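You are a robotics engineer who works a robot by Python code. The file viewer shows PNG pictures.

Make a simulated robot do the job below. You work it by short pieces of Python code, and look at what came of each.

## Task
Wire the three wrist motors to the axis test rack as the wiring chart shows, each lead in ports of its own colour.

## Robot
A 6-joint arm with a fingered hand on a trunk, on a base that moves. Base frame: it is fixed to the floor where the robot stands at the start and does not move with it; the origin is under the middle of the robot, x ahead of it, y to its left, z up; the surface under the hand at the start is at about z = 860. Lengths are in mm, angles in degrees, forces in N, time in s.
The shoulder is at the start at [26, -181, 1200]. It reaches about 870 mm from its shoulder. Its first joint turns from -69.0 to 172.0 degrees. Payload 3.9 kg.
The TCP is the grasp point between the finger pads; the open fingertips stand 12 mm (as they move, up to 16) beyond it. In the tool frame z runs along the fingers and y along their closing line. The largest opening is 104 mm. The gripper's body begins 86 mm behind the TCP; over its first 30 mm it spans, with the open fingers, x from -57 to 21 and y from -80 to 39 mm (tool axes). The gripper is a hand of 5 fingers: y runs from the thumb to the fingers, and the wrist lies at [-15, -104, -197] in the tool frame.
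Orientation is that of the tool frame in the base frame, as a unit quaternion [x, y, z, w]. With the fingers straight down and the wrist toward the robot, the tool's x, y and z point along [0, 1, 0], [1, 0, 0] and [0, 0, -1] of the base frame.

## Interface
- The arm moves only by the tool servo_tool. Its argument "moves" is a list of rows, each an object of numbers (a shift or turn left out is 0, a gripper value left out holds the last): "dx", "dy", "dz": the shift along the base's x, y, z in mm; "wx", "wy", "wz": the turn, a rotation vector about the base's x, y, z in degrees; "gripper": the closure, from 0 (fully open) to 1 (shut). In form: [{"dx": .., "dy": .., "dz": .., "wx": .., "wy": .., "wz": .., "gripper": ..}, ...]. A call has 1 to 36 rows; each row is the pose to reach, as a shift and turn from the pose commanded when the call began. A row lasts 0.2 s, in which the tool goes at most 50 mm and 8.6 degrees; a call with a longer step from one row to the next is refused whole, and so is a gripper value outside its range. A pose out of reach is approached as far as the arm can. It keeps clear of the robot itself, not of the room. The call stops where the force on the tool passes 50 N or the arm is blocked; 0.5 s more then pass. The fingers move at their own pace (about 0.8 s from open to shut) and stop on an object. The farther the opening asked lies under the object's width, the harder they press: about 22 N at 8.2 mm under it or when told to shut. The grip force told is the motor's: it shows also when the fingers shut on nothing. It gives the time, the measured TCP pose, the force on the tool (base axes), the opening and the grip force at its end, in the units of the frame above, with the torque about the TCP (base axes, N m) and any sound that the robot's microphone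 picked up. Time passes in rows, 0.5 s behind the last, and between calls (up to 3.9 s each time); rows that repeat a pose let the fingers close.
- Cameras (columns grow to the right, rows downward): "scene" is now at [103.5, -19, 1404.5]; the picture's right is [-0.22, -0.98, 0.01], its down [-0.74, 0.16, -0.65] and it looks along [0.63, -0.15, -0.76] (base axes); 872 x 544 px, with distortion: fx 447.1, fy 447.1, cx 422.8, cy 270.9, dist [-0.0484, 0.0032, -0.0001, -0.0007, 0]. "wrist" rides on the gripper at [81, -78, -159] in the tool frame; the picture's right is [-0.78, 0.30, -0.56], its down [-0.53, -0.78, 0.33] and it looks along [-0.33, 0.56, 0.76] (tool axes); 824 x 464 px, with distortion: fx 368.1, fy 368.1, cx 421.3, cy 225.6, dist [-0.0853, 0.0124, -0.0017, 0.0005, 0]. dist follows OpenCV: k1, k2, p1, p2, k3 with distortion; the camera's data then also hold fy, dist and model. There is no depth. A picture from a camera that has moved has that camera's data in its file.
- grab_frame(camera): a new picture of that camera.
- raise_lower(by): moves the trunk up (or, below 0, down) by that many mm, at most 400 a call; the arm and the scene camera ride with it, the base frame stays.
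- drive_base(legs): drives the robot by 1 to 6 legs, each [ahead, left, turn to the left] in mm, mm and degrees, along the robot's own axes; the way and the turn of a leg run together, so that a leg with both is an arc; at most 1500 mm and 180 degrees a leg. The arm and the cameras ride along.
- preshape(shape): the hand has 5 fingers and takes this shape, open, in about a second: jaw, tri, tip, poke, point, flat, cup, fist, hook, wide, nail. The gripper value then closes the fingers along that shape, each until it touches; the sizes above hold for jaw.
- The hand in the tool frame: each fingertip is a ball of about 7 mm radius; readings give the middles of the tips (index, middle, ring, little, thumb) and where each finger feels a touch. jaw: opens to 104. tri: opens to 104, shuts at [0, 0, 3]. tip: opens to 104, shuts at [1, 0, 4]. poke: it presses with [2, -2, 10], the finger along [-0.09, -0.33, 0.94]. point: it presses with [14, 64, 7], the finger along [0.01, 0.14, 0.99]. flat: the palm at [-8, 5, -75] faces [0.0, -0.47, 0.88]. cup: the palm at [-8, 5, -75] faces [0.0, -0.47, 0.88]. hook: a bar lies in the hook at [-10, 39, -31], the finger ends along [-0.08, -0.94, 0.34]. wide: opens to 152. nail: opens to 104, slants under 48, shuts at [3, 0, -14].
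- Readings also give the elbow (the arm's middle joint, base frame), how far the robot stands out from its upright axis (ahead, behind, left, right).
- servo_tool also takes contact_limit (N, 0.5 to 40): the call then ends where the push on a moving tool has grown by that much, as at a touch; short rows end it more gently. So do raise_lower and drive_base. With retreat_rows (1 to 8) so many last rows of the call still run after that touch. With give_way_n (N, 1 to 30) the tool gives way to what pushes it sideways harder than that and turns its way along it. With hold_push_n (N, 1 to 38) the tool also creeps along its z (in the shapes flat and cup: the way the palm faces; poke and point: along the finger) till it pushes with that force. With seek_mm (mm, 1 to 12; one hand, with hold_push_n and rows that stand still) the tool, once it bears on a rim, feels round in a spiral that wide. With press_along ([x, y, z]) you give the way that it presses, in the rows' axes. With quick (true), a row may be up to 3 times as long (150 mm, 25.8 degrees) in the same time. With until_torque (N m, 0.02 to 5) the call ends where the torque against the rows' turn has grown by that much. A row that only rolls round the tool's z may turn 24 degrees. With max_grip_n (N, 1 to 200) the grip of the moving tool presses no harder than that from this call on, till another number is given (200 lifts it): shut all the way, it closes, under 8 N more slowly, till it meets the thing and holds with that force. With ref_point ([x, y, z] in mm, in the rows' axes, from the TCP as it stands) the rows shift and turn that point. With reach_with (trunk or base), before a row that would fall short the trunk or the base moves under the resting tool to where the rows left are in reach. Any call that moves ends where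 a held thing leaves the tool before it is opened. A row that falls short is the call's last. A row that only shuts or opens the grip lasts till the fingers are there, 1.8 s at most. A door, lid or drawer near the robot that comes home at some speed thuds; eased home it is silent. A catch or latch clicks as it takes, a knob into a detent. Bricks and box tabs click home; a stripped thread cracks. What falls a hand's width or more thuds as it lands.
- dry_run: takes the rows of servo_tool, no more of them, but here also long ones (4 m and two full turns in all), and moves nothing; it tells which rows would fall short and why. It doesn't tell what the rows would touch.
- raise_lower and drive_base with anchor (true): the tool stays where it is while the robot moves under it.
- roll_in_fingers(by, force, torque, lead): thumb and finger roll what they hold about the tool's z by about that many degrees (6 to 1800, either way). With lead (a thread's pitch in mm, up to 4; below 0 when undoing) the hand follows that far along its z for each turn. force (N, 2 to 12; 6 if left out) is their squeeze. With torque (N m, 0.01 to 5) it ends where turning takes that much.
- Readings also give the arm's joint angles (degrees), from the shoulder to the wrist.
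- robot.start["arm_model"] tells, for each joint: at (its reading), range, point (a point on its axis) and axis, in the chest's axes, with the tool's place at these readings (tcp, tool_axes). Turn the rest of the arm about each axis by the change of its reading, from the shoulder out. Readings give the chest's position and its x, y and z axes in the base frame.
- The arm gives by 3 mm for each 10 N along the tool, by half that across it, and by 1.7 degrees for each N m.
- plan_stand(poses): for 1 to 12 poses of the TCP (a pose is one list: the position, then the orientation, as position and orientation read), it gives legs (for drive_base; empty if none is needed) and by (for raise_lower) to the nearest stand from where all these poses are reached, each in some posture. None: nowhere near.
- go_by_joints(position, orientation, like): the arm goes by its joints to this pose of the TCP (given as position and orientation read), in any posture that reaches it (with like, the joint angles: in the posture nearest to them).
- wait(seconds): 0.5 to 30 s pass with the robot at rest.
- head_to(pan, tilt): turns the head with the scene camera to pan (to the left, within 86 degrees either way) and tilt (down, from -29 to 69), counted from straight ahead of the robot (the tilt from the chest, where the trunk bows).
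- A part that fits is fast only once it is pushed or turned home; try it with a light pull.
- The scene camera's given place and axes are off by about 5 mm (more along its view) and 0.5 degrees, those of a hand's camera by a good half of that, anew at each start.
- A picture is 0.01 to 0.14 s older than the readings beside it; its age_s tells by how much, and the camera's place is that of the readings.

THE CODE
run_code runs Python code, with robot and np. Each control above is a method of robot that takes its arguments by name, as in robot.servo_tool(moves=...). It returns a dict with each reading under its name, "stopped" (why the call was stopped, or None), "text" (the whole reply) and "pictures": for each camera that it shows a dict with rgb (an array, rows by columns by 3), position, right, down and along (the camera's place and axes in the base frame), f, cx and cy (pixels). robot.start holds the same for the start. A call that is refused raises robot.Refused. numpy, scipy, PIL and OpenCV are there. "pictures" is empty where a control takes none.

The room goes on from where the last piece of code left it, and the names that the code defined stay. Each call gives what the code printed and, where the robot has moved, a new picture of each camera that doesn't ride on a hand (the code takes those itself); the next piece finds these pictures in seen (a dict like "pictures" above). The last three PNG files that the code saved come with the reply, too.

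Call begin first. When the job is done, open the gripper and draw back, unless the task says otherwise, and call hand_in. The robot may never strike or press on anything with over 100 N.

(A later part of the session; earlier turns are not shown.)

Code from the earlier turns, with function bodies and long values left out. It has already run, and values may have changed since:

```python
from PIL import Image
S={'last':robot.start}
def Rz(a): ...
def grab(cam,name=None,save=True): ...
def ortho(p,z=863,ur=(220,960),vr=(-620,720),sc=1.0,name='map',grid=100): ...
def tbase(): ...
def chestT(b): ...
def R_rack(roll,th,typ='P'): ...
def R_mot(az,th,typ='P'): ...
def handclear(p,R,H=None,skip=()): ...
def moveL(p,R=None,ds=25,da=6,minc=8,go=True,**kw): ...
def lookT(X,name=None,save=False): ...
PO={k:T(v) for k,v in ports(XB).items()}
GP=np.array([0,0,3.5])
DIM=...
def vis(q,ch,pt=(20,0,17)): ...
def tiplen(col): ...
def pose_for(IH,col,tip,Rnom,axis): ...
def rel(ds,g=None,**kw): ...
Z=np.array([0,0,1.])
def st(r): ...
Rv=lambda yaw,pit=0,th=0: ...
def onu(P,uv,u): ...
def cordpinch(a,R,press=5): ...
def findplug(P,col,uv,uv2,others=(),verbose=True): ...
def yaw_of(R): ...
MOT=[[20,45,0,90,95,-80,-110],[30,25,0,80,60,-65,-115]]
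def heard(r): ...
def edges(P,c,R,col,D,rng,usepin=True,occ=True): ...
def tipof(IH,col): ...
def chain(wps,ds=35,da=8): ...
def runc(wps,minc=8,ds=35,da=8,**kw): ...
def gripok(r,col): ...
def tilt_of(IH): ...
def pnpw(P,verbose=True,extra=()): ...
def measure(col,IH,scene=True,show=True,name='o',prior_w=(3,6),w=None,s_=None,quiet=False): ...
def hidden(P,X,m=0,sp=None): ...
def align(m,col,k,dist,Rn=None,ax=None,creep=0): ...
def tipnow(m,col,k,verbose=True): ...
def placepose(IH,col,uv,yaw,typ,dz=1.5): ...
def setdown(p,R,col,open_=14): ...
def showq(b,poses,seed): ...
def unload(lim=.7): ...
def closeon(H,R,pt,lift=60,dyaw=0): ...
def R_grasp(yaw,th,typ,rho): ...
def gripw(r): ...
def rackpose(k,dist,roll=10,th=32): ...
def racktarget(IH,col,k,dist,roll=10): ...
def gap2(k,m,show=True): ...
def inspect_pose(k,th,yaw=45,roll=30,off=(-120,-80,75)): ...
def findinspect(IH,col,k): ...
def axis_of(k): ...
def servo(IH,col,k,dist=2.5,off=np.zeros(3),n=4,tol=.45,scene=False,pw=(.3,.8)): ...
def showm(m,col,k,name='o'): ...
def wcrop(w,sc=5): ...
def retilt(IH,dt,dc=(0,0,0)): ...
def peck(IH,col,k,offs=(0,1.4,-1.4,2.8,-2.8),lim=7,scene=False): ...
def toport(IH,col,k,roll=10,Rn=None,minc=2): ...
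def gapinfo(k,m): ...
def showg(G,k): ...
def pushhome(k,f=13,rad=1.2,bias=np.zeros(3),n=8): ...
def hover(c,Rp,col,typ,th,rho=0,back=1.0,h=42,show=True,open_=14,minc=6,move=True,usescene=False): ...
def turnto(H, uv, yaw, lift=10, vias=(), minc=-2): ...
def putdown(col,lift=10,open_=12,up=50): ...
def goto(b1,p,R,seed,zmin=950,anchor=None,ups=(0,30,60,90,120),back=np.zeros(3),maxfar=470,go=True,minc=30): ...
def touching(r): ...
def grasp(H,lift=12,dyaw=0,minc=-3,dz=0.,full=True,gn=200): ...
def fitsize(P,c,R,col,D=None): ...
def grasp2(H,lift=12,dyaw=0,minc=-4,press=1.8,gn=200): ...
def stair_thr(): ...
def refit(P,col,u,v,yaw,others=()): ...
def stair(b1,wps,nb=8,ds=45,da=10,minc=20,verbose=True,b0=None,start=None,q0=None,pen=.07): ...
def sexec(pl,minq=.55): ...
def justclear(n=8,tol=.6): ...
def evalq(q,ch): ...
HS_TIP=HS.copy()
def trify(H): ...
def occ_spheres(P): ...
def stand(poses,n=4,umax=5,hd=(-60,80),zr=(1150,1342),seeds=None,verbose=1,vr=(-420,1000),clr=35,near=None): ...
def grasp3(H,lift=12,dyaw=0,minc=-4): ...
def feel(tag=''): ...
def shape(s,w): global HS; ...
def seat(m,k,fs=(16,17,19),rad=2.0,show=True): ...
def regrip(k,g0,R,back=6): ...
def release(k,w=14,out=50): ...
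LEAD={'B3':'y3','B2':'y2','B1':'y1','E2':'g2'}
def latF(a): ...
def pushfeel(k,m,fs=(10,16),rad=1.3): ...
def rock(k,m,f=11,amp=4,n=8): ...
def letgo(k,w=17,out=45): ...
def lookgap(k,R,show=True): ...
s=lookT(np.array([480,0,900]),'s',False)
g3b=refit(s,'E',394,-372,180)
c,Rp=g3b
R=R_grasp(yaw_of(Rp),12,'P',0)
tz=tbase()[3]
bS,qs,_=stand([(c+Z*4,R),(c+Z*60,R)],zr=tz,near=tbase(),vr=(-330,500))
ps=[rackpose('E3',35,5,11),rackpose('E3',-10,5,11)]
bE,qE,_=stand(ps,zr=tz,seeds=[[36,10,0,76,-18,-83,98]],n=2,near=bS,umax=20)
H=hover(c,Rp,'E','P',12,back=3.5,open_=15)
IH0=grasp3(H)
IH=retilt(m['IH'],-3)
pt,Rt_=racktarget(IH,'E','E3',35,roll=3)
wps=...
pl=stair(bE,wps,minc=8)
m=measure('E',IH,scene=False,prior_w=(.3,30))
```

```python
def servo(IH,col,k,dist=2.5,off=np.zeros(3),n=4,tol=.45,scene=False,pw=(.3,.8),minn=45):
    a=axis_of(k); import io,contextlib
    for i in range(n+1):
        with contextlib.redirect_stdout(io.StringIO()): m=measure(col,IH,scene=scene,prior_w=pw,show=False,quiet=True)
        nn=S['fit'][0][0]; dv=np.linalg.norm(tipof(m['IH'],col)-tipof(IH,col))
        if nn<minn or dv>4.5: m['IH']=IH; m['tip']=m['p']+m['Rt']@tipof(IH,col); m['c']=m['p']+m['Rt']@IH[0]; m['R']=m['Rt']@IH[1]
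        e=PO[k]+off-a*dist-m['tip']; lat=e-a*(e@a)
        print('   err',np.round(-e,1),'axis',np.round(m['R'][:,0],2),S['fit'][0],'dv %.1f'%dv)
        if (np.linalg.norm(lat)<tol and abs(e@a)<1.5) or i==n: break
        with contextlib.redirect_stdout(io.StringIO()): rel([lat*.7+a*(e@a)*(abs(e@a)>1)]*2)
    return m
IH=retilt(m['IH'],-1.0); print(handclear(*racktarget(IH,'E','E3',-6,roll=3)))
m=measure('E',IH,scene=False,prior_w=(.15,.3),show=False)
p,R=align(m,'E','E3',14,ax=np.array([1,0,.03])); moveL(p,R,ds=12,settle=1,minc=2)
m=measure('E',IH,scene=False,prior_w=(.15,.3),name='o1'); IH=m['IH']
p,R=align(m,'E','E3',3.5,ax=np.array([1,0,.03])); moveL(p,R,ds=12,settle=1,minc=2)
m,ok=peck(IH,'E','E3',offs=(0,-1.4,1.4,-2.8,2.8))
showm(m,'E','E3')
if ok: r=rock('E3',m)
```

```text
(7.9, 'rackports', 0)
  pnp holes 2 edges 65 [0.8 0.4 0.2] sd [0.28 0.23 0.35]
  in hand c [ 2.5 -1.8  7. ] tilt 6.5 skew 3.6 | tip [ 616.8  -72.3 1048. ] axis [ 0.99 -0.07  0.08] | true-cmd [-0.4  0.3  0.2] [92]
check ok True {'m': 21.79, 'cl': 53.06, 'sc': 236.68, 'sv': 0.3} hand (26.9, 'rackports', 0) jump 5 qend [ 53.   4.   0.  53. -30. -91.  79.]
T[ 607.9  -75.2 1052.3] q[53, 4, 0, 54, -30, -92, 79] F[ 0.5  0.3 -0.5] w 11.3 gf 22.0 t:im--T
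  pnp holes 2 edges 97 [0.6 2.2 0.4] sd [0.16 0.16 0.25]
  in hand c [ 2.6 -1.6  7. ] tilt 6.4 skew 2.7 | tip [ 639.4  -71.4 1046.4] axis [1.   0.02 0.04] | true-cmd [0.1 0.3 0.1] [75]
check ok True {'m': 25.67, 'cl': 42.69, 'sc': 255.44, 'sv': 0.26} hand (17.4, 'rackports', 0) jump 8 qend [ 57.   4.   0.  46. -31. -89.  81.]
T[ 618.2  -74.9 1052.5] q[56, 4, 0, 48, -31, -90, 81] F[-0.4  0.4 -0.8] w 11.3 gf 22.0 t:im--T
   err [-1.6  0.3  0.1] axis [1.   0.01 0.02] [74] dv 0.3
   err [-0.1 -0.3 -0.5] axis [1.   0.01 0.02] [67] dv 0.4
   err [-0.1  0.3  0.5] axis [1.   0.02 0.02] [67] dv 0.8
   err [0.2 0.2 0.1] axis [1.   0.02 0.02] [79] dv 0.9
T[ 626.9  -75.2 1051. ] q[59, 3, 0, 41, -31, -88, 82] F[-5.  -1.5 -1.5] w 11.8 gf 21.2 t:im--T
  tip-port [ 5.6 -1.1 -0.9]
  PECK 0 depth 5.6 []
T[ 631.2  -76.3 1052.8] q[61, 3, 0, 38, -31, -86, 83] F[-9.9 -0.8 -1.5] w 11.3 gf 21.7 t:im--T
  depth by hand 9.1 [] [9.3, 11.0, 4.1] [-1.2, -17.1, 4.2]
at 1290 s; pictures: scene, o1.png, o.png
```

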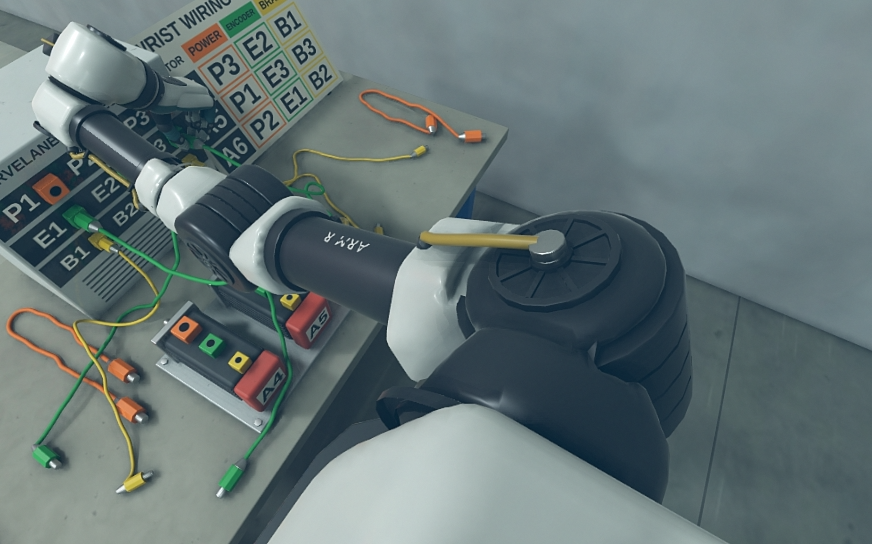

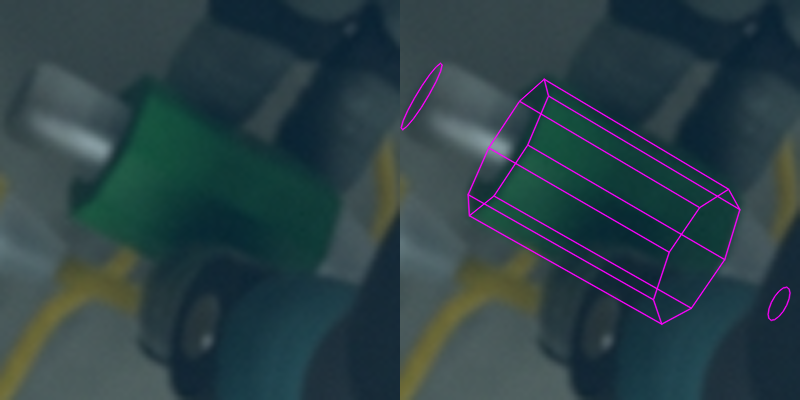

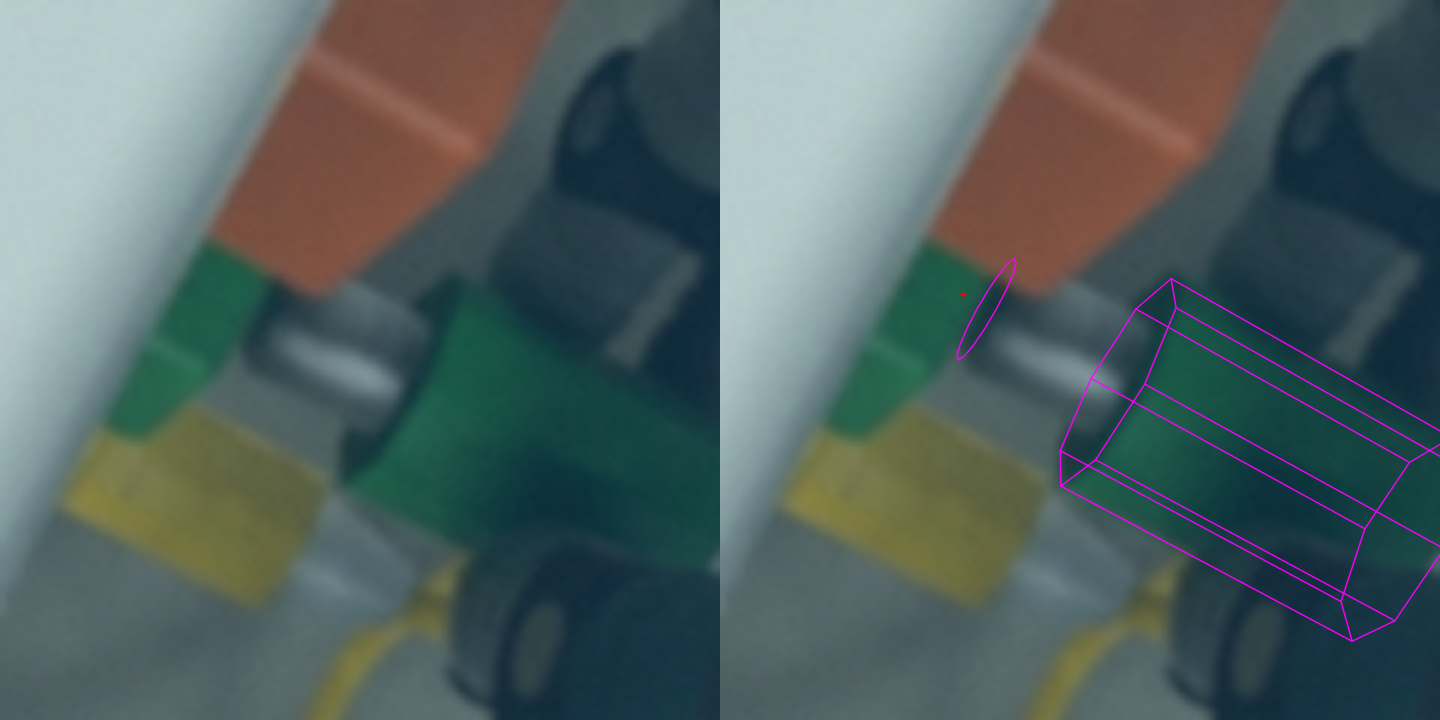

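```python
def finish(k,R=None,back=6):
    R=R_rack(5,32) if R is None else R; col=k[0]
    letgo(k); g0=lookgap(k,R)
    if g0<.7: print('  already home?'); return None,None
    assert g0<9
    shape('tip',DIM[col]['W']+14); m=regrip(k,g0,R,back=back); return seat(m,k)
sn,G=finish('E3')
```

```text
T[ 631.   -75.1 1052.5] q[60, 3, 0, 40, -31, -87, 83] F[-5.5 -1.3  0.2] w 11.2 gf 21.8 t:im--T
T[ 630.6  -75.  1051.5] q[60, 3, 0, 40, -31, -87, 83] F[-3.7 -0.8 -0.3] w 11.9 gf 22.2 t:im--T
T[ 630.2  -74.9 1051.4] q[59, 3, 0, 41, -31, -87, 82] F[-2.   0.9 -0.8] w 11.7 gf 21.1 t:im--T
T[ 630.3  -75.  1051. ] q[59, 4, 0, 41, -31, -87, 82] F[0.3 1.3 0.4] w 33.7 gf 0.1 mF[-0.3  0.3 -0.1]
T[ 579.2  -77.5 1090.7] q[51, 5, 0, 65, -30, -101, 74] F[-0.1 -0.5  0.5] w 33.7 gf 0.1
   []
check ok True {'m': 16.92, 'cl': 101.53, 'sc': 191.56, 'sv': 0.4} hand (49.0, 'rackports', 0) jump 5 qend [ 37.   6.   0.  83. -25. -88.  90.]
T[ 586.4  -75.3 1080. ] q[37, 6, 0, 83, -26, -88, 90] F[ 0.4 -0.2 -0.1] w 33.7 gf 0.0
  gap 6.5 [ 1.    0.03 -0.02]
T[ 586.2  -75.3 1080.2] q[37, 6, 0, 83, -26, -88, 90] F[-0.5  0.1  0.6] w 30.9 gf 0.0 mF[-0.2  0.   0.1]
check ok True {'m': 28.33, 'cl': 97.86, 'sc': 197.38, 'sv': 0.43} hand (34.3, 'rackports', 0) jump 4 qend [ 40.   5.   0.  76. -26. -84.  92.]
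T[ 608.7  -74.4 1073.4] q[40, 5, 0, 77, -26, -85, 91] F[0.5 0.6 0.8] w 32.5 gf 0.0
T[ 624.8  -73.2 1049.4] q[41, 4, 0, 70, -28, -80, 94] F[-0.1  0.3  0.4] w 32.5 gf 0.2
  regrip err [ 1.1  0.2 -0.3]
T[ 624.3  -71.9 1050.2] q[41, 4, 0, 70, -28, -80, 94] F[ 1.  -0.3 -0.3] w 32.5 gf 0.0
T[ 625.   -70.9 1049.9] q[41, 4, 0, 70, -27, -80, 94] F[2.3 1.1 0.1] w 16.7 gf 22.2 t:i---T mF[0.6 0.3 0.2]
  gap 5.7 axis [ 1.   -0.02  0.04] body off [ 0.  -0.2 -0.8] in hand [4.3 1.2 7.4] [72]
T[ 631.6  -71.5 1049.6] q[43, 4, 0, 67, -28, -79, 95] F[-10.    1.5   0.7] w 16.0 gf 22.0 t:i---T
   []
  gap 1.7 axis [ 1.   -0.07 -0.  ] body off [ 0.   1.1 -0. ] in hand [2.4 0.1 6.2] [80]
T[ 634.2  -72.  1052.2] q[44, 4, 0, 64, -28, -78, 95] F[-15.    5.    1.1] w 15.7 gf 22.2 t:i---T
  heard: snap
   ['heard: snap']
  gap 0.7 axis [ 1.    0.02 -0.03] body off [0.  0.5 0.4] in hand [-0.2 -0.2  4.8] [66]
  SEAT E3 snap True gap 0.7
at 1313 s; pictures: scene, o1.png, o.png
```

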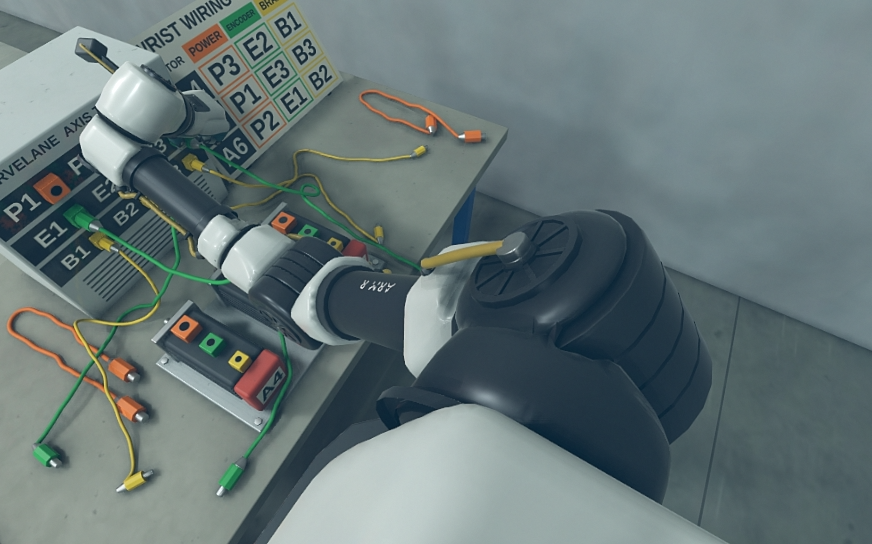

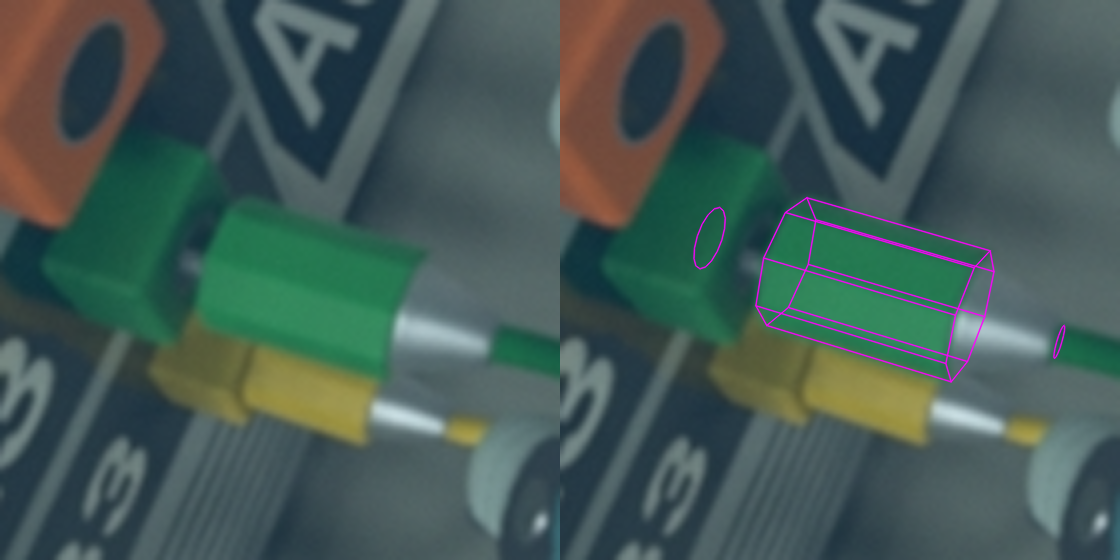

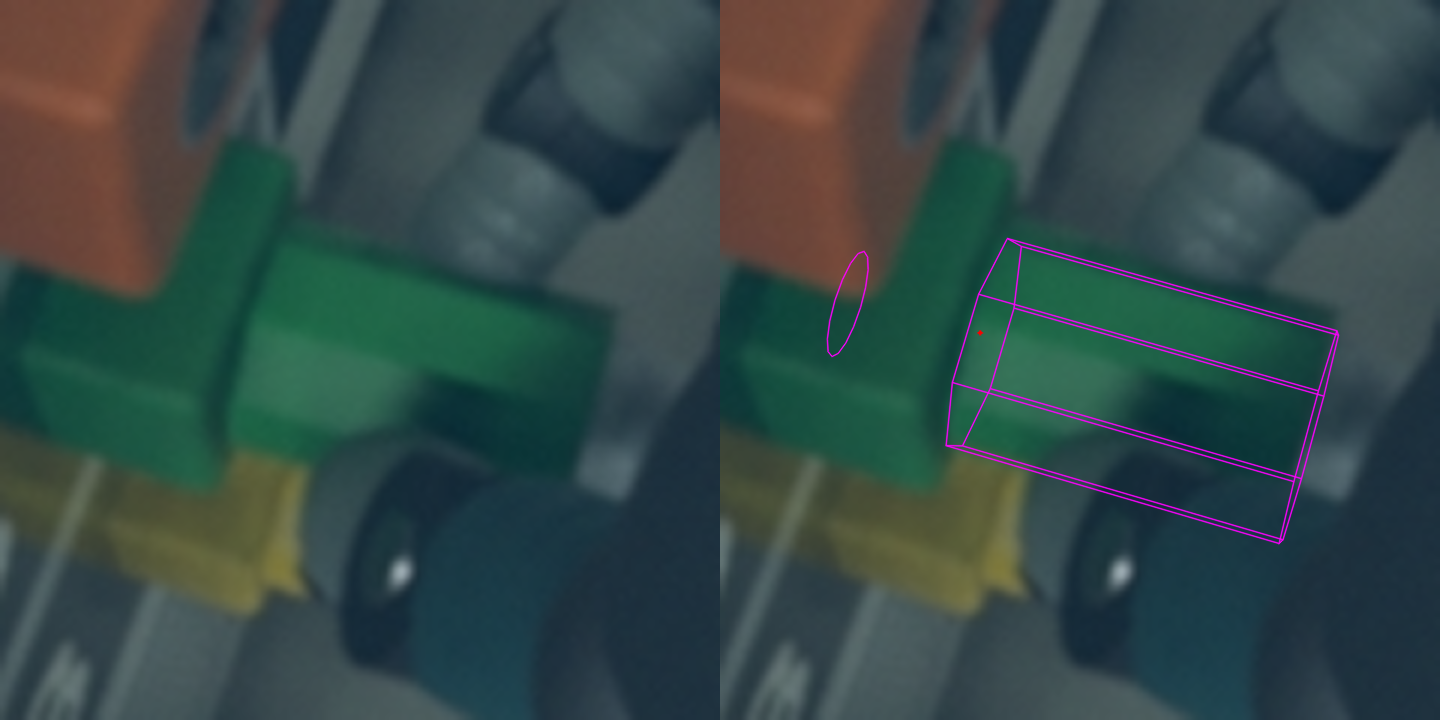

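```python
release('E3'); LEAD['E3']='g3'
pl=stair([-100,60,0],[(np.array([520,-250,1170.]),Rv(20,0,25))]); sexec(pl)
pl=stair([-130,-150,0],[(np.array([480,-480,1130.]),Rv(60,0,15))]); sexec(pl)
w=grab('wrist','w'); s=lookT(np.array([420,-200,880]),'s',False)
im=ortho(s,z=866,ur=(180,760),vr=(-620,120),sc=1.2,name='map',grid=50)
```

```text
T[ 633.7  -71.9 1052.2] q[43, 4, 0, 66, -28, -79, 95] F[-10.    4.2   0.3] w 15.8 gf 21.8 t:i---T
T[ 633.8  -71.4 1050.6] q[43, 4, 0, 66, -28, -79, 95] F[-4.5  1.1  0.4] w 15.8 gf 22.1 t:i---T
T[ 634.4  -71.8 1050.5] q[43, 4, 0, 67, -28, -79, 95] F[-0.7  0.6 -0.4] w 34.3 gf 0.1 mF[-0.9  0.7 -0.2]
T[ 580.1  -75.1 1092.6] q[37, 6, 0, 86, -25, -91, 89] F[-0.3 -0.  -0.2] w 34.3 gf 0.1
   []
  stair quality 1.00 hand 53 [('a', 4), ('b', [-100.0, 60.0, 0.0]), ('a', 1)] qend [ 47.   1.   0.  87. -26. -97.  66.]
T[ 532.2 -212.8 1153.6] q[37, 34, 0, 91, 8, -92, 71] F[ 0.7 -0.   1. ] w 34.3 gf 0.0
T[ 518.7 -251.6 1170.5] q[46, 1, 0, 88, -26, -98, 66] F[ 0.1 -0.7 -0.3] w 34.3 gf 0.0
  stair quality 1.00 hand 219 [('a', 3), ('b', [-130.0, -150.0, 0.0]), ('a', 3)] qend [ 43.  15.   0.  90.   8. -94.  32.]
T[ 498.5 -366.8 1149.4] q[42, 25, 0, 90, 8, -93, 50] F[ 0.4 -0.7 -0.6] w 34.3 gf 0.0
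T[ 479.6 -479.3 1129.2] q[43, 15, 0, 91, 8, -95, 32] F[-0.1 -0.3  0.6] w 34.5 gf 0.0
at 1338 s; pictures: scene, w.png, map.png
```

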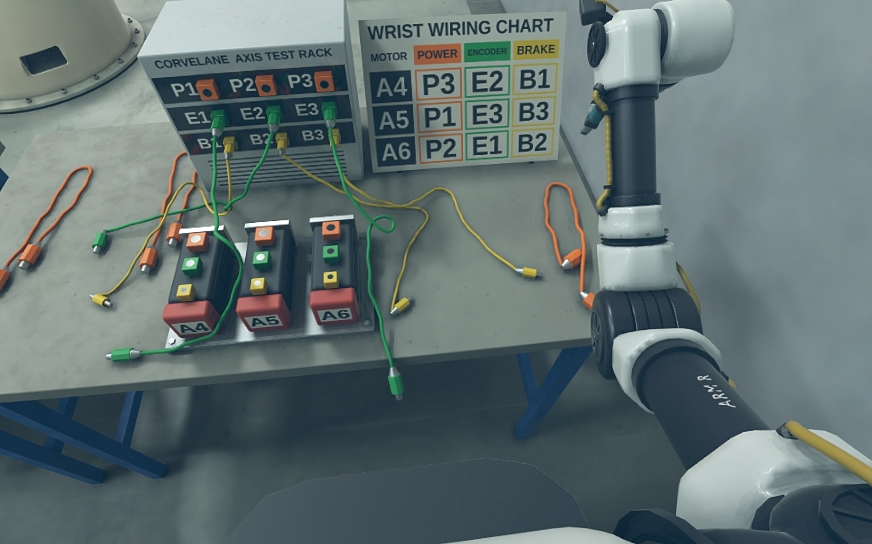

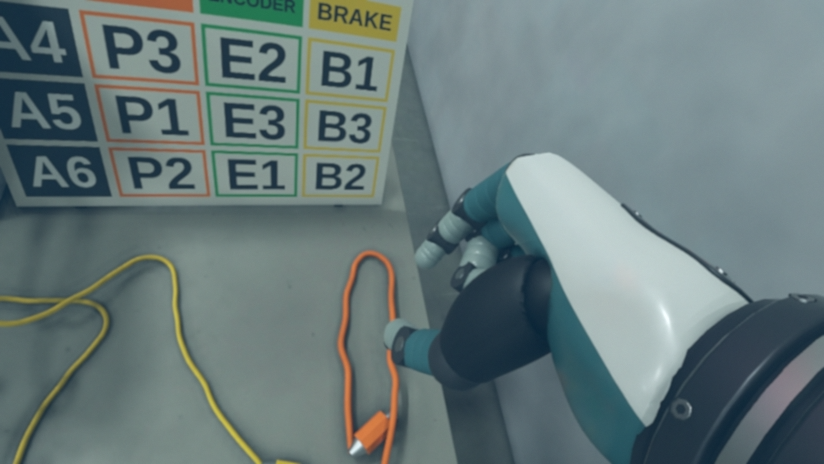

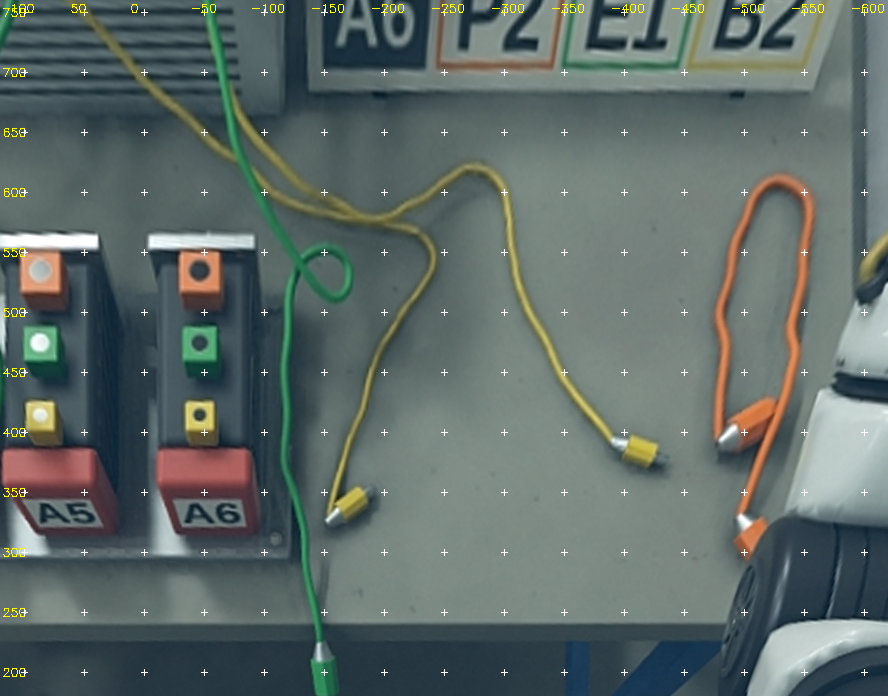

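```python
moveL(np.array([400,-470,1030.]),Rv(100,0,5),settle=1)
w=grab('wrist','w'); s=lookT(np.array([400,-450,880]),'s',False)
im=ortho(w,z=870,ur=(240,640),vr=(-620,-300),sc=2,name='map',grid=50)
```

```text
check ok True {'m': 21.57, 'cl': 215.95, 'sc': 194.28, 'sv': 0.36} hand (159.0, 'table', 0) jump 5 qend [ 24.  26.   0. 103.  35. -88.   0.]
T[ 398.6 -470.2 1030.7] q[24, 26, 0, 103, 35, -88, 0] F[ 0.1 -0.3  0.6] w 34.5 gf 0.0
at 1342 s; pictures: scene, w.png, map.png
```

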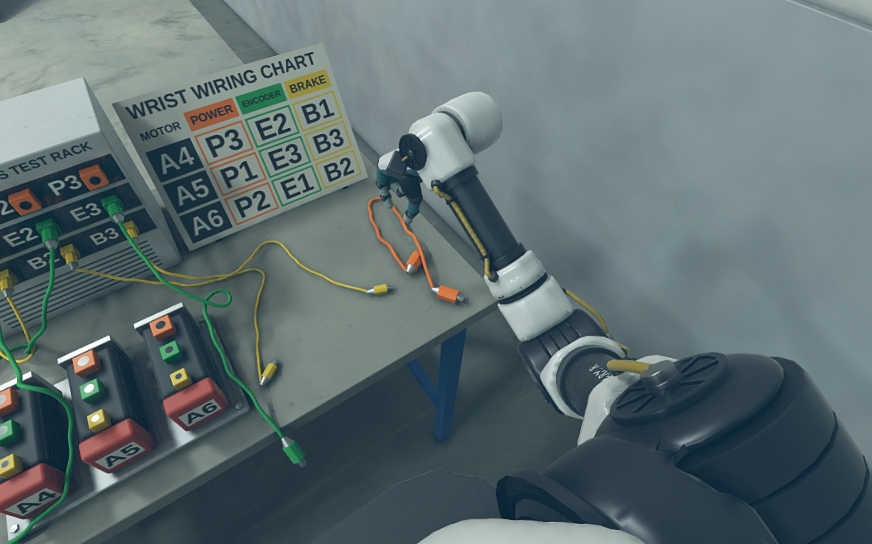

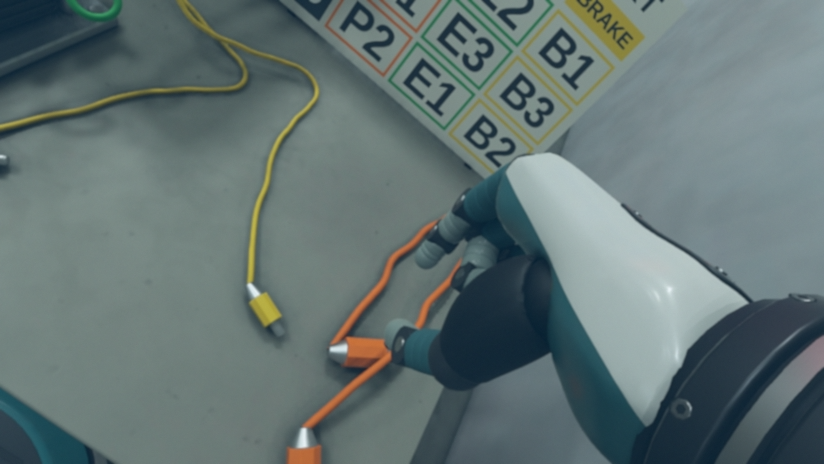

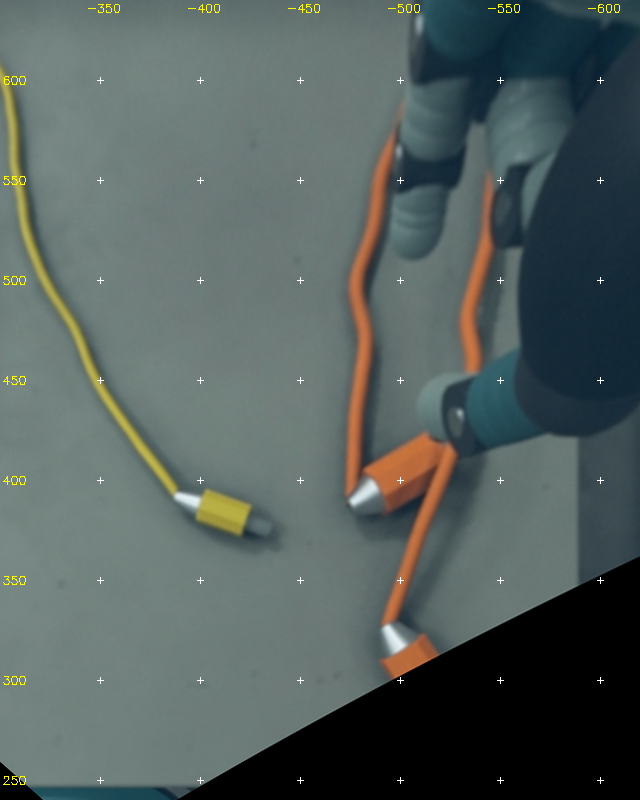

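```python
o3b=findplug(s,'P',(449,295),(463,300)); c,Rp=o3b; tz=tbase()[3]; HS=trify(HS_TIP)
for dy in (-15,):
    R=R_grasp(yaw_of(Rp)+dy,18,'P',0); bS,qs,_=stand([(c+Z*4,R),(c+Z*60,R)],zr=tz,near=tbase(),vr=(-750,500),hd=(-20,100))
def motpose(k,dist,az,th,back=4):
    R=R_mot(az,th); return PO[k]+Z*(dist+tiplen(k[0])+back)-R@GP,R
for az in (-15,0,15,30):
    ps=[motpose('PA6',40,az,18),motpose('PA6',-8,az,18)]; print(az,handclear(*ps[1]),handclear(*motpose('PA6',-13,az,32)))
    b,q,_=stand(ps,zr=(1150,1342),seeds=MOT,n=2,vr=(-500,700)); print('     vis',[round(vis(q[0],chestT(b),pt)[0]) for pt in ((30,0,13),(10,0,7))])
```

```text
fit P [ 300.3 -510.1  872.3] axis [-0.82 -0.57 -0.01] yaw 214.7 n [63] mad 0.11 sd [0.31 0.25 0.4  0.79 0.9 ]
  cost 0.8 base [-119. -393.   34. 1339.]
       [-6, 47, 0, 100, 88, -91, -61] m 24 cl 95 sc 249 sv 0.28 det -0.8
       [-8, 58, 0, 108, 98, -86, -55] m 29 cl 151 sc 271 sv 0.21 det -0.6
-15 (11.4, 'A6ports', 0) (7.5, 'A6ports', 0)
  cost 0.0 base [-232.  161.   -0. 1221.]
       [33, 7, 0, 101, 33, -59, -98] m 30 cl 89 sc 168 sv 0.40 det -1.0
       [29, 7, 0, 97, 35, -53, -102] m 28 cl 42 sc 156 sv 0.38 det -1.0
     vis [-13, -8]
0 (11.4, 'A6ports', 0) (7.4, 'A6ports', 0)
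  cost 0.0 base [-237.  100.   -0. 1225.]
       [36, 7, 0, 97, 48, -65, -110] m 30 cl 95 sc 181 sv 0.39 det -1.1
       [33, 7, 0, 93, 51, -60, -116] m 29 cl 51 sc 171 sv 0.36 det -1.1
     vis [-5, -11]
15 (11.2, 'A6ports', 0) (7.0, 'A6ports', 0)
  cost 0.0 base [-149.  -56.   25. 1342.]
       [-1, 26, 0, 116, 53, -40, -103] m 28 cl 107 sc 134 sv 0.28 det -0.5
       [-2, 23, 0, 110, 59, -36, -113] m 34 cl 68 sc 126 sv 0.25 det -0.6
     vis [-3, -4]
30 (11.1, 'A6ports', 0) (6.9, 'A6ports', 0)
  cost 0.0 base [ -59.   35.   -0. 1323.]
       [11, 17, 0, 112, 82, -74, -129] m 32 cl 121 sc 121 sv 0.36 det -0.9
       [9, 16, 0, 106, 82, -73, -138] m 31 cl 83 sc 112 sv 0.37 det -1.0
     vis [-7, -5]
at 1342 s; pictures: none, as the robot has not moved
```

```python
shape('tri',42)
R=R_grasp(yaw_of(Rp)-15,18,'P',0)
pl=stair([-119,-393,34],[(np.array([340,-500,990.]),Rv(160,0,15)),(np.array([305,-515,945.]),R)]); sexec(pl)
H=hover(c,Rz(yaw_of(Rp)-15),'P','P',18,back=0,open_=18,show=False)
H=hover(c,Rp,'P','P',18,back=5,move=False)
IH0=grasp3(H,dyaw=-12); print(H['ok'])
m=measure('P',IH0,prior_w=(1,30))
```

```text
T[ 398.8 -470.1 1031. ] q[24, 26, 0, 103, 35, -88, 0] F[-0.8 -0.5  1.1] w 40.9 gf 0.0 mF[-0.2 -0.1 -0.1]
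  stair quality 0.94 hand 71 [('a', 5), ('b', [-123.0, -271.0, 17.0]), ('a', 4), ('b', [-121.0, -332.0, 26.0]), ('a', 2), ('b', [-119.0, -393.0, 34.0])] qend [ -8.  61.   0. 108. 100. -86. -55.]
T[ 357.9 -488.5 1002.2] q[31, 34, 0, 84, 69, -100, -41] F[-1.  -0.3 -0.4] w 41.2 gf 0.0
T[ 322.8 -507.3  968.1] q[11, 49, 0, 97, 91, -100, -52] F[-0.1 -0.2  1.2] w 41.2 gf 0.0
T[ 305.9 -516.3  946.3] q[5, 50, 0, 100, 92, -104, -60] F[0.3 0.6 0. ] w 41.2 gf 0.1
check ok True {'m': 28.33, 'cl': 136.39, 'sc': 276.27, 'sv': 0.21} hand (43.9, 'table', 45) jump 2 qend [ -9.  58.   0. 105.  97. -87. -58.]
T[ 303.  -531.2  916.8] q[-9, 58, 0, 105, 98, -86, -59] F[ 0.2  0.4 -0.2] w 41.2 gf 0.0 mF[-0.2 -0.3 -0.2]
  fit P [ 300.7 -511.5  872.3] axis [-0.83 -0.56 -0.01] yaw 213.7 n [194] mad 0.28 sd [0.05 0.05 0.04 0.3  0.19]
  cam-cmd [ 0.7 -2.5 -2.9] shift [ 0.4 -1.4  0. ]
  fit P [ 300.6 -511.7  872.3] axis [-0.83 -0.56 -0.01] yaw 213.9 n [191] mad 0.29 sd [0.05 0.05 0.04 0.29 0.19]
  cam-cmd [ 0.7 -2.4 -2.6] shift [ 0.4 -1.6  0. ]
check ok True {'m': 19.04, 'cl': 99.26, 'sc': 237.73, 'sv': 0.25} hand (6.8, 'table', 45) jump 6 qend [ -2.  44.   0.  99.  85. -96. -61.]
T[ 305.4 -506.3  880.2] q[-3, 45, 0, 100, 86, -95, -62] F[ 0.5 -0.3 -0.4] w 41.2 gf 0.1
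T[ 307.6 -506.1  874.6] q[-2, 44, 0, 99, 85, -95, -62] F[0.8 0.2 1.1] w 41.0 gf 0.0
  STOPPED: stopped in row 7: the force on the tool changed by as much as was asked; the commanded pos t:-m---
    [None, [-12.6, 25.8, 11.8], None, None, None]
  clear at 875.3 (touch 875.2)
T[ 306.4 -505.5  875.3] q[-2, 44, 0, 99, 85, -95, -62] F[ 0.3 -0.7  0.4] w 17.3 gf 21.7 t:im--T mF[-0.1  0.1  0. ]
T[ 306.2 -506.3  886.3] q[-3, 46, 0, 101, 87, -95, -60] F[-0.  -1.   0.1] w 17.1 gf 22.1 t:im--T mF[-0.1  0.4 -0.3]
  IH [ 4.9 -0.3  4.2] touch widths [22.6 22.8 23.  23.6] [[8.2, 8.6, 3.8], [-8.8, 11.1, 2.5], None, None, [-0.7, -15.0, 3.1]]
True
  pnp holes 0 edges 81 [-0.4  0.8 -0.1] sd [0.79 0.81 0.78]
  in hand c [ 5.6 -3.   4.4] tilt 15.9 skew -7.8 | tip [ 273.5 -527.7  885.1] axis [-0.87 -0.5   0.03] | true-cmd [-0.7 -0.8  0.4] [176, 43]
at 1370 s; pictures: scene, o.png
```

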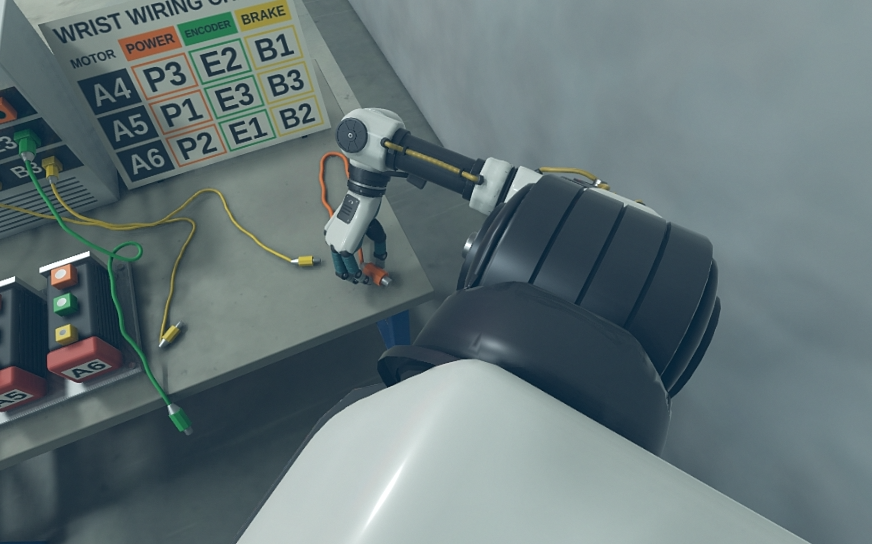

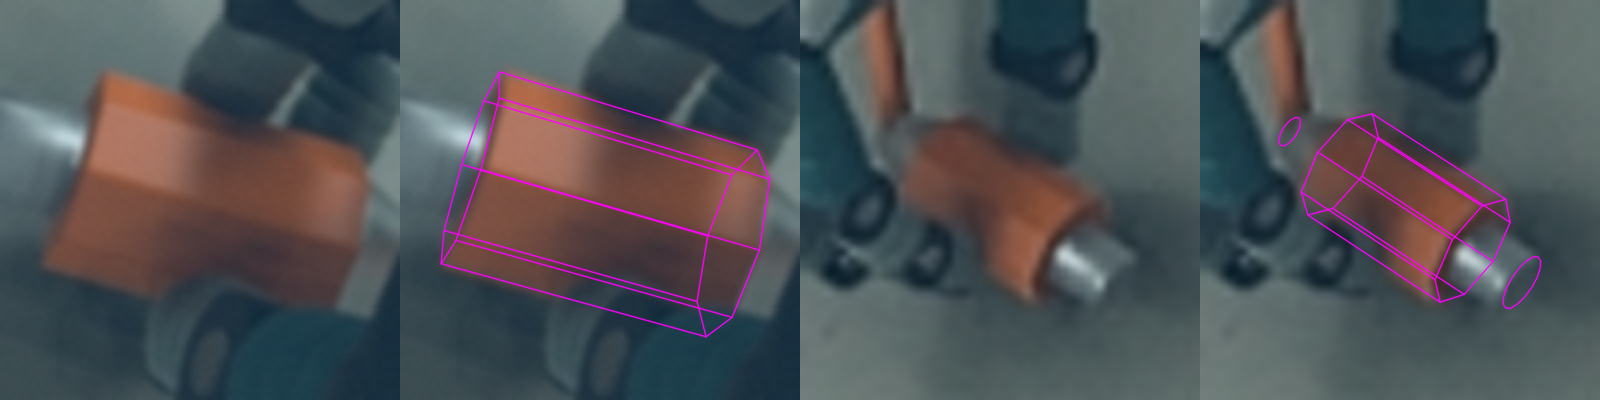

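```python
IH=m['IH']
def mottarget(IH,col,k,dist,az=0): return pose_for(IH,col,PO[k]+Z*dist,R_mot(az,tilt_of(IH)),-Z)
pt,Rt_=mottarget(IH,'P','PA6',30,5)
bM,qM,_=stand([(pt,Rt_),(pt-Z*38,Rt_)],zr=tz,seeds=MOT,n=2,vr=(-500,700),near=tbase()); print('     vis',[round(vis(qM[0],chestT(bM),x)[0]) for x in (tipof(IH,'P'),IH[0])])
wps=[(np.array([330,-480,980.]),Rv(190,-15,16)),(np.array([400,-340,1070.]),Rv(185,-55,16)),(pt+np.array([0,-90,50]),Rt_),(pt,Rt_)]
print([np.round(R_@IH[1][:,0],2) for _,R_ in wps])
pl=stair(bM,wps,minc=15)
```

```text
cost 0.7 base [-236. -105.   24. 1339.]
       [15, 10, 0, 96, 45, -34, -107] m 25 cl 81 sc 110 sv 0.27 det -0.8
       [14, 10, 0, 91, 52, -30, -114] m 24 cl 50 sc 108 sv 0.23 det -0.7
     vis [-9, -14]
[array([-0.95, -0.3 ,  0.04]), array([-0.98, -0.16,  0.11]), array([-0., -0., -1.]), array([-0., -0., -1.])]
  stair: none; reached (0.8863636363636364, (3, 6, 1)) 23
at 1370 s; pictures: none, as the robot has not moved
```

```python
wps=[(np.array([325,-490,960.]),Rv(195,0,5)),(np.array([380,-380,1050.]),Rv(185,0,-30)),(pt+np.array([0,-110,55]),Rv(180,0,-65)),(pt+Z*25,Rt_),(pt,Rt_)]
print([np.round(R_@IH[1][:,0],2) for _,R_ in wps])
bM=np.array([-200,20,12,tz]); pl=stair(bM,wps,minc=15,pen=.1); sexec(pl)
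s_=lookT(PO['PA6'],'s')
m=measure('P',IH,prior_w=(.5,30)); print(S['last']['touch'])
Image.fromarray(m['w']['rgb']).save('w.png')
```

```text
[array([-0.9 , -0.38, -0.19]), array([-0.67, -0.2 , -0.71]), array([-0.16, -0.14, -0.98]), array([-0., -0., -1.]), array([-0., -0., -1.])]
  stair quality 0.82 hand 50 [('a', 1), ('b', [-162.0, -186.0, 23.0]), ('a', 2), ('b', [-181.0, -83.0, 18.0]), ('a', 2), ('b', [-200.0, 20.0, 12.0]), ('a', 10)] qend [  13.   15.    0.   99.   63.  -41. -118.]
T[ 315.2 -497.7  924.3] q[-8, 56, 0, 110, 92, -82, -56] F[-0.4  0.  -0.6] w 16.9 gf 22.2 t:im--T
T[ 339.4 -463.2  982.3] q[-7, 76, 0, 97, 110, -73, -81] F[ 0.5 -0.3 -0.2] w 16.8 gf 22.0 t:im--T
T[ 364.1 -405.1 1030.6] q[-1, 77, 0, 95, 110, -64, -90] F[ 0.3  0.3 -0.2] w 16.8 gf 21.6 t:im--T
T[ 449.4  -60.8 1026.6] q[12, 15, 0, 100, 62, -42, -117] F[ 0.3 -0.4 -0.4] w 16.5 gf 21.9 t:im--T
  pnp holes 1 edges 177 [-0.2 -0.1  0.6] sd [0.12 0.19 0.23]
  in hand c [ 6.9 -4.9  2. ] tilt 14.3 skew -5.1 | tip [448.4 -63.2 986.9] axis [-0.04  0.04 -1.  ] | true-cmd [-0.9 -0.9  0.1] [162, 0]
[[7.7, 8.2, 4.2], [-10.6, 9.3, 3.5], None, None, [0.0, -15.8, 3.1]]
at 1388 s; pictures: scene, o.png, w.png
```

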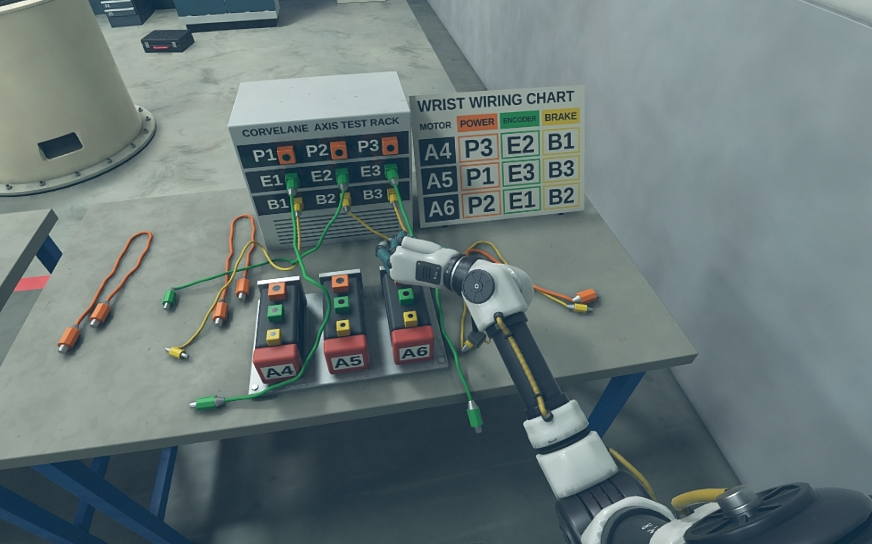

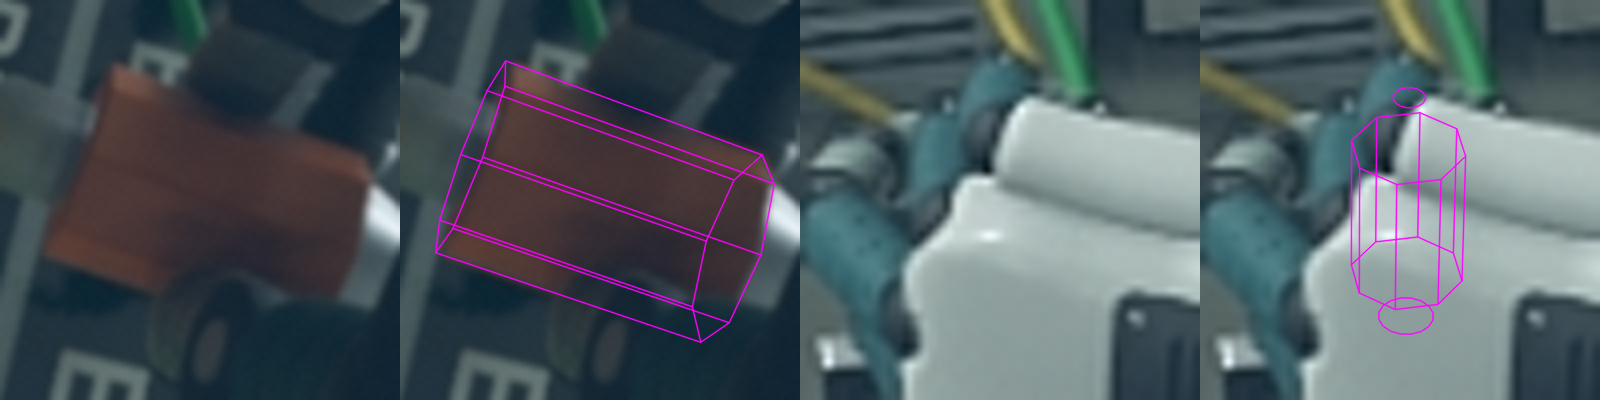

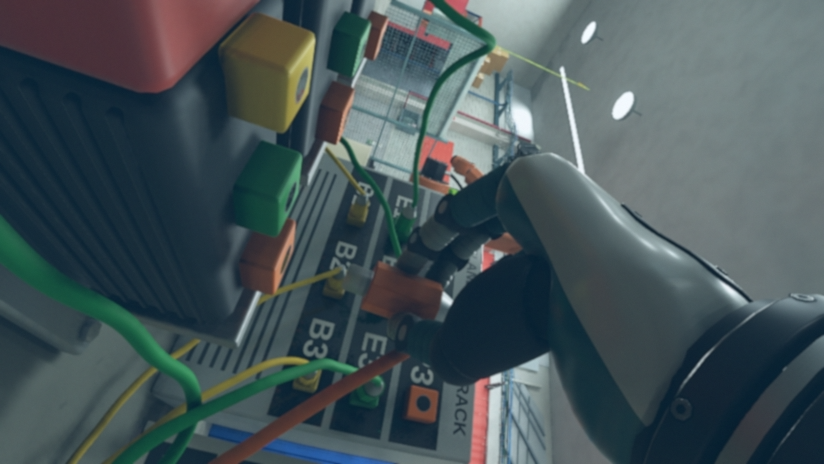

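```python
IH=((IH[0]+m['IH'][0])/2,m['IH'][1])
m=measure('P',IH,scene=False,prior_w=(.1,.5),show=False); IH=m['IH']
p,R=align(m,'P','PA6',4); moveL(p,R,ds=12,settle=1,minc=2)
m,ok=peck(IH,'P','PA6',offs=(0,-1.5,1.5,-3,3))
showm(m,'P','PA6')
if ok: r=rock('PA6',m)
```

```text
pnp holes 1 edges 186 [-0.2 -0.1  0.5] sd [0.11 0.18 0.22]
  in hand c [ 6.4 -4.4  3.1] tilt 14.7 skew -5.2 | tip [449.8 -62.7 987.1] axis [-0.03  0.04 -1.  ] | true-cmd [-1.  -0.9  0.1] [164]
check ok True {'m': 29.82, 'cl': 56.35, 'sc': 119.3, 'sv': 0.25} hand (28.1, 'A6ports', 0) jump 4 qend [  13.   14.    0.   95.   65.  -40. -125.]
T[ 450.3  -56.7 1000. ] q[12, 14, 0, 97, 64, -40, -124] F[ 0.3  0.7 -0.2] w 15.4 gf 21.5 t:im--T
   err [-0.6 -0.3  0.7] axis [ 0.02  0.01 -1.  ] [173] dv 0.7
   err [-0.4 -0.2  0.8] axis [ 0.03  0.01 -1.  ] [174] dv 0.8
   err [-0.2 -0.2  1. ] axis [ 0.03  0.01 -1.  ] [175] dv 0.9
T[452.3 -55.6 995.1] q[12, 14, 0, 96, 65, -40, -126] F[-1.3  0.2  1.7] w 15.5 gf 21.5
  STOPPED: stopped in row 8: the force on the tool changed by as much as was asked; the commanded pos t:im--T
  tip-port [ 1.3  1.1 -1.5]
  PECK 0 depth 1.5 []
T[452.  -56.9 998.5] q[12, 14, 0, 97, 64, -40, -125] F[-0.9  0.4  0.1] w 15.5 gf 21.8 t:im--T
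   err [-3.9 -2.1 -1.7] axis [-0.01 -0.01 -1.  ] [184] dv 2.0
   err [ 0.7 -0.1  1.2] axis [ 0.02  0.01 -1.  ] [179] dv 0.7
   err [-0.5 -0.1 -0.1] axis [ 0.02  0.01 -1.  ] [177] dv 0.6
   err [-0.3  0.2 -0. ] axis [ 0.02  0.01 -1.  ] [180] dv 0.5
T[453.7 -54.3 994.4] q[12, 14, 0, 95, 66, -39, -126] F[0.3 0.3 2.2] w 15.4 gf 21.8
  STOPPED: stopped in row 8: the force on the tool changed by as much as was asked; the commanded pos t:im--T
  tip-port [ 2.4  2.1 -1.6]
  PECK -1.5 depth 1.6 []
T[452.  -54.2 997.2] q[12, 14, 0, 96, 64, -40, -124] F[ 0.3 -0.2  0.4] w 15.4 gf 21.6 t:im--T
   err [ 1.4  1.1 -1.8] axis [-0.  0. -1.] [183] dv 0.9
   err [2.3 1.3 1.8] axis [ 0.02  0.02 -1.  ] [173] dv 0.9
   err [-2.1 -0.5 -1.5] axis [-0.02 -0.   -1.  ] [177] dv 2.3
   err [2.2 0.8 1.2] axis [ 0.02  0.02 -1.  ] [171] dv 0.7
   err [-0.3  0.  -0. ] axis [ 0.01  0.01 -1.  ] [176] dv 0.1
T[449.4 -58.4 996.3] q[12, 14, 0, 96, 65, -39, -125] F[-1.5 -0.1  2.5] w 13.2 gf 21.8
  STOPPED: stopped in row 8: the force on the tool changed by as much as was asked; the commanded pos t:im--T
  tip-port [-1.2 -0.5 -0.6]
  PECK 1.5 depth 0.6 []
T[451.8 -57.4 998.1] q[12, 14, 0, 97, 64, -40, -124] F[0.7 0.7 0.5] w 13.3 gf 22.2 t:im--T
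   err [-2.5 -2.2 -2.8] axis [ 0.03  0.01 -1.  ] [178] dv 1.9
   err [-3.5 -1.9 -0.6] axis [-0.02 -0.01 -1.  ] [181] dv 3.2
   err [-1.1 -1.  -0.5] axis [-0.01 -0.01 -1.  ] [180] dv 3.3
   err [ 0.1  0.7 -0.2] axis [-0.01 -0.01 -1.  ] [171] dv 2.7
   err [2.3 1.  0.7] axis [ 0.02  0.01 -1.  ] [170] dv 1.8
T[454.3 -54.4 997.5] q[13, 14, 0, 95, 66, -39, -126] F[-0.8 -0.5  3. ] w 11.8 gf 22.2
  STOPPED: stopped in row 8: the force on the tool changed by as much as was asked; the commanded pos t:im--T
  tip-port [ 4.8  2.6 -0.9]
  PECK -3 depth 0.9 []
T[456.2 -55.2 999.6] q[13, 14, 0, 96, 64, -40, -124] F[ 0.2  0.6 -0.9] w 11.8 gf 21.8 t:im--T
   err [ 6.2  4.2 -1.9] axis [-0.    0.05 -1.  ] [190] dv 2.7
   err [ 0.5  1.3 -0.3] axis [-0.04  0.05 -1.  ] [186] dv 3.2
   err [ 0.4  0.7 -0.1] axis [-0.04  0.05 -1.  ] [189] dv 3.4
   err [ 0.3  0.3 -0.2] axis [-0.03  0.05 -1.  ] [191] dv 3.3
T[450.1 -59.1 993.3] q[12, 14, 0, 96, 66, -39, -125] F[-0.5  0.2  3.6] w 11.6 gf 21.4 t:im--T
  tip-port [-3.1 -0.9 -6. ]
  PECK 3 depth 6.0 []
T[449.4 -58.3 985.8] q[12, 14, 0, 94, 68, -39, -128] F[-1.5  1.3 10.2] w 12.2 gf 21.6 t:im--T
  depth by hand 12.9 [] [8.9, 11.9, 4.5] [0.6, -19.7, 3.3]
at 1415 s; pictures: scene, o.png
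```

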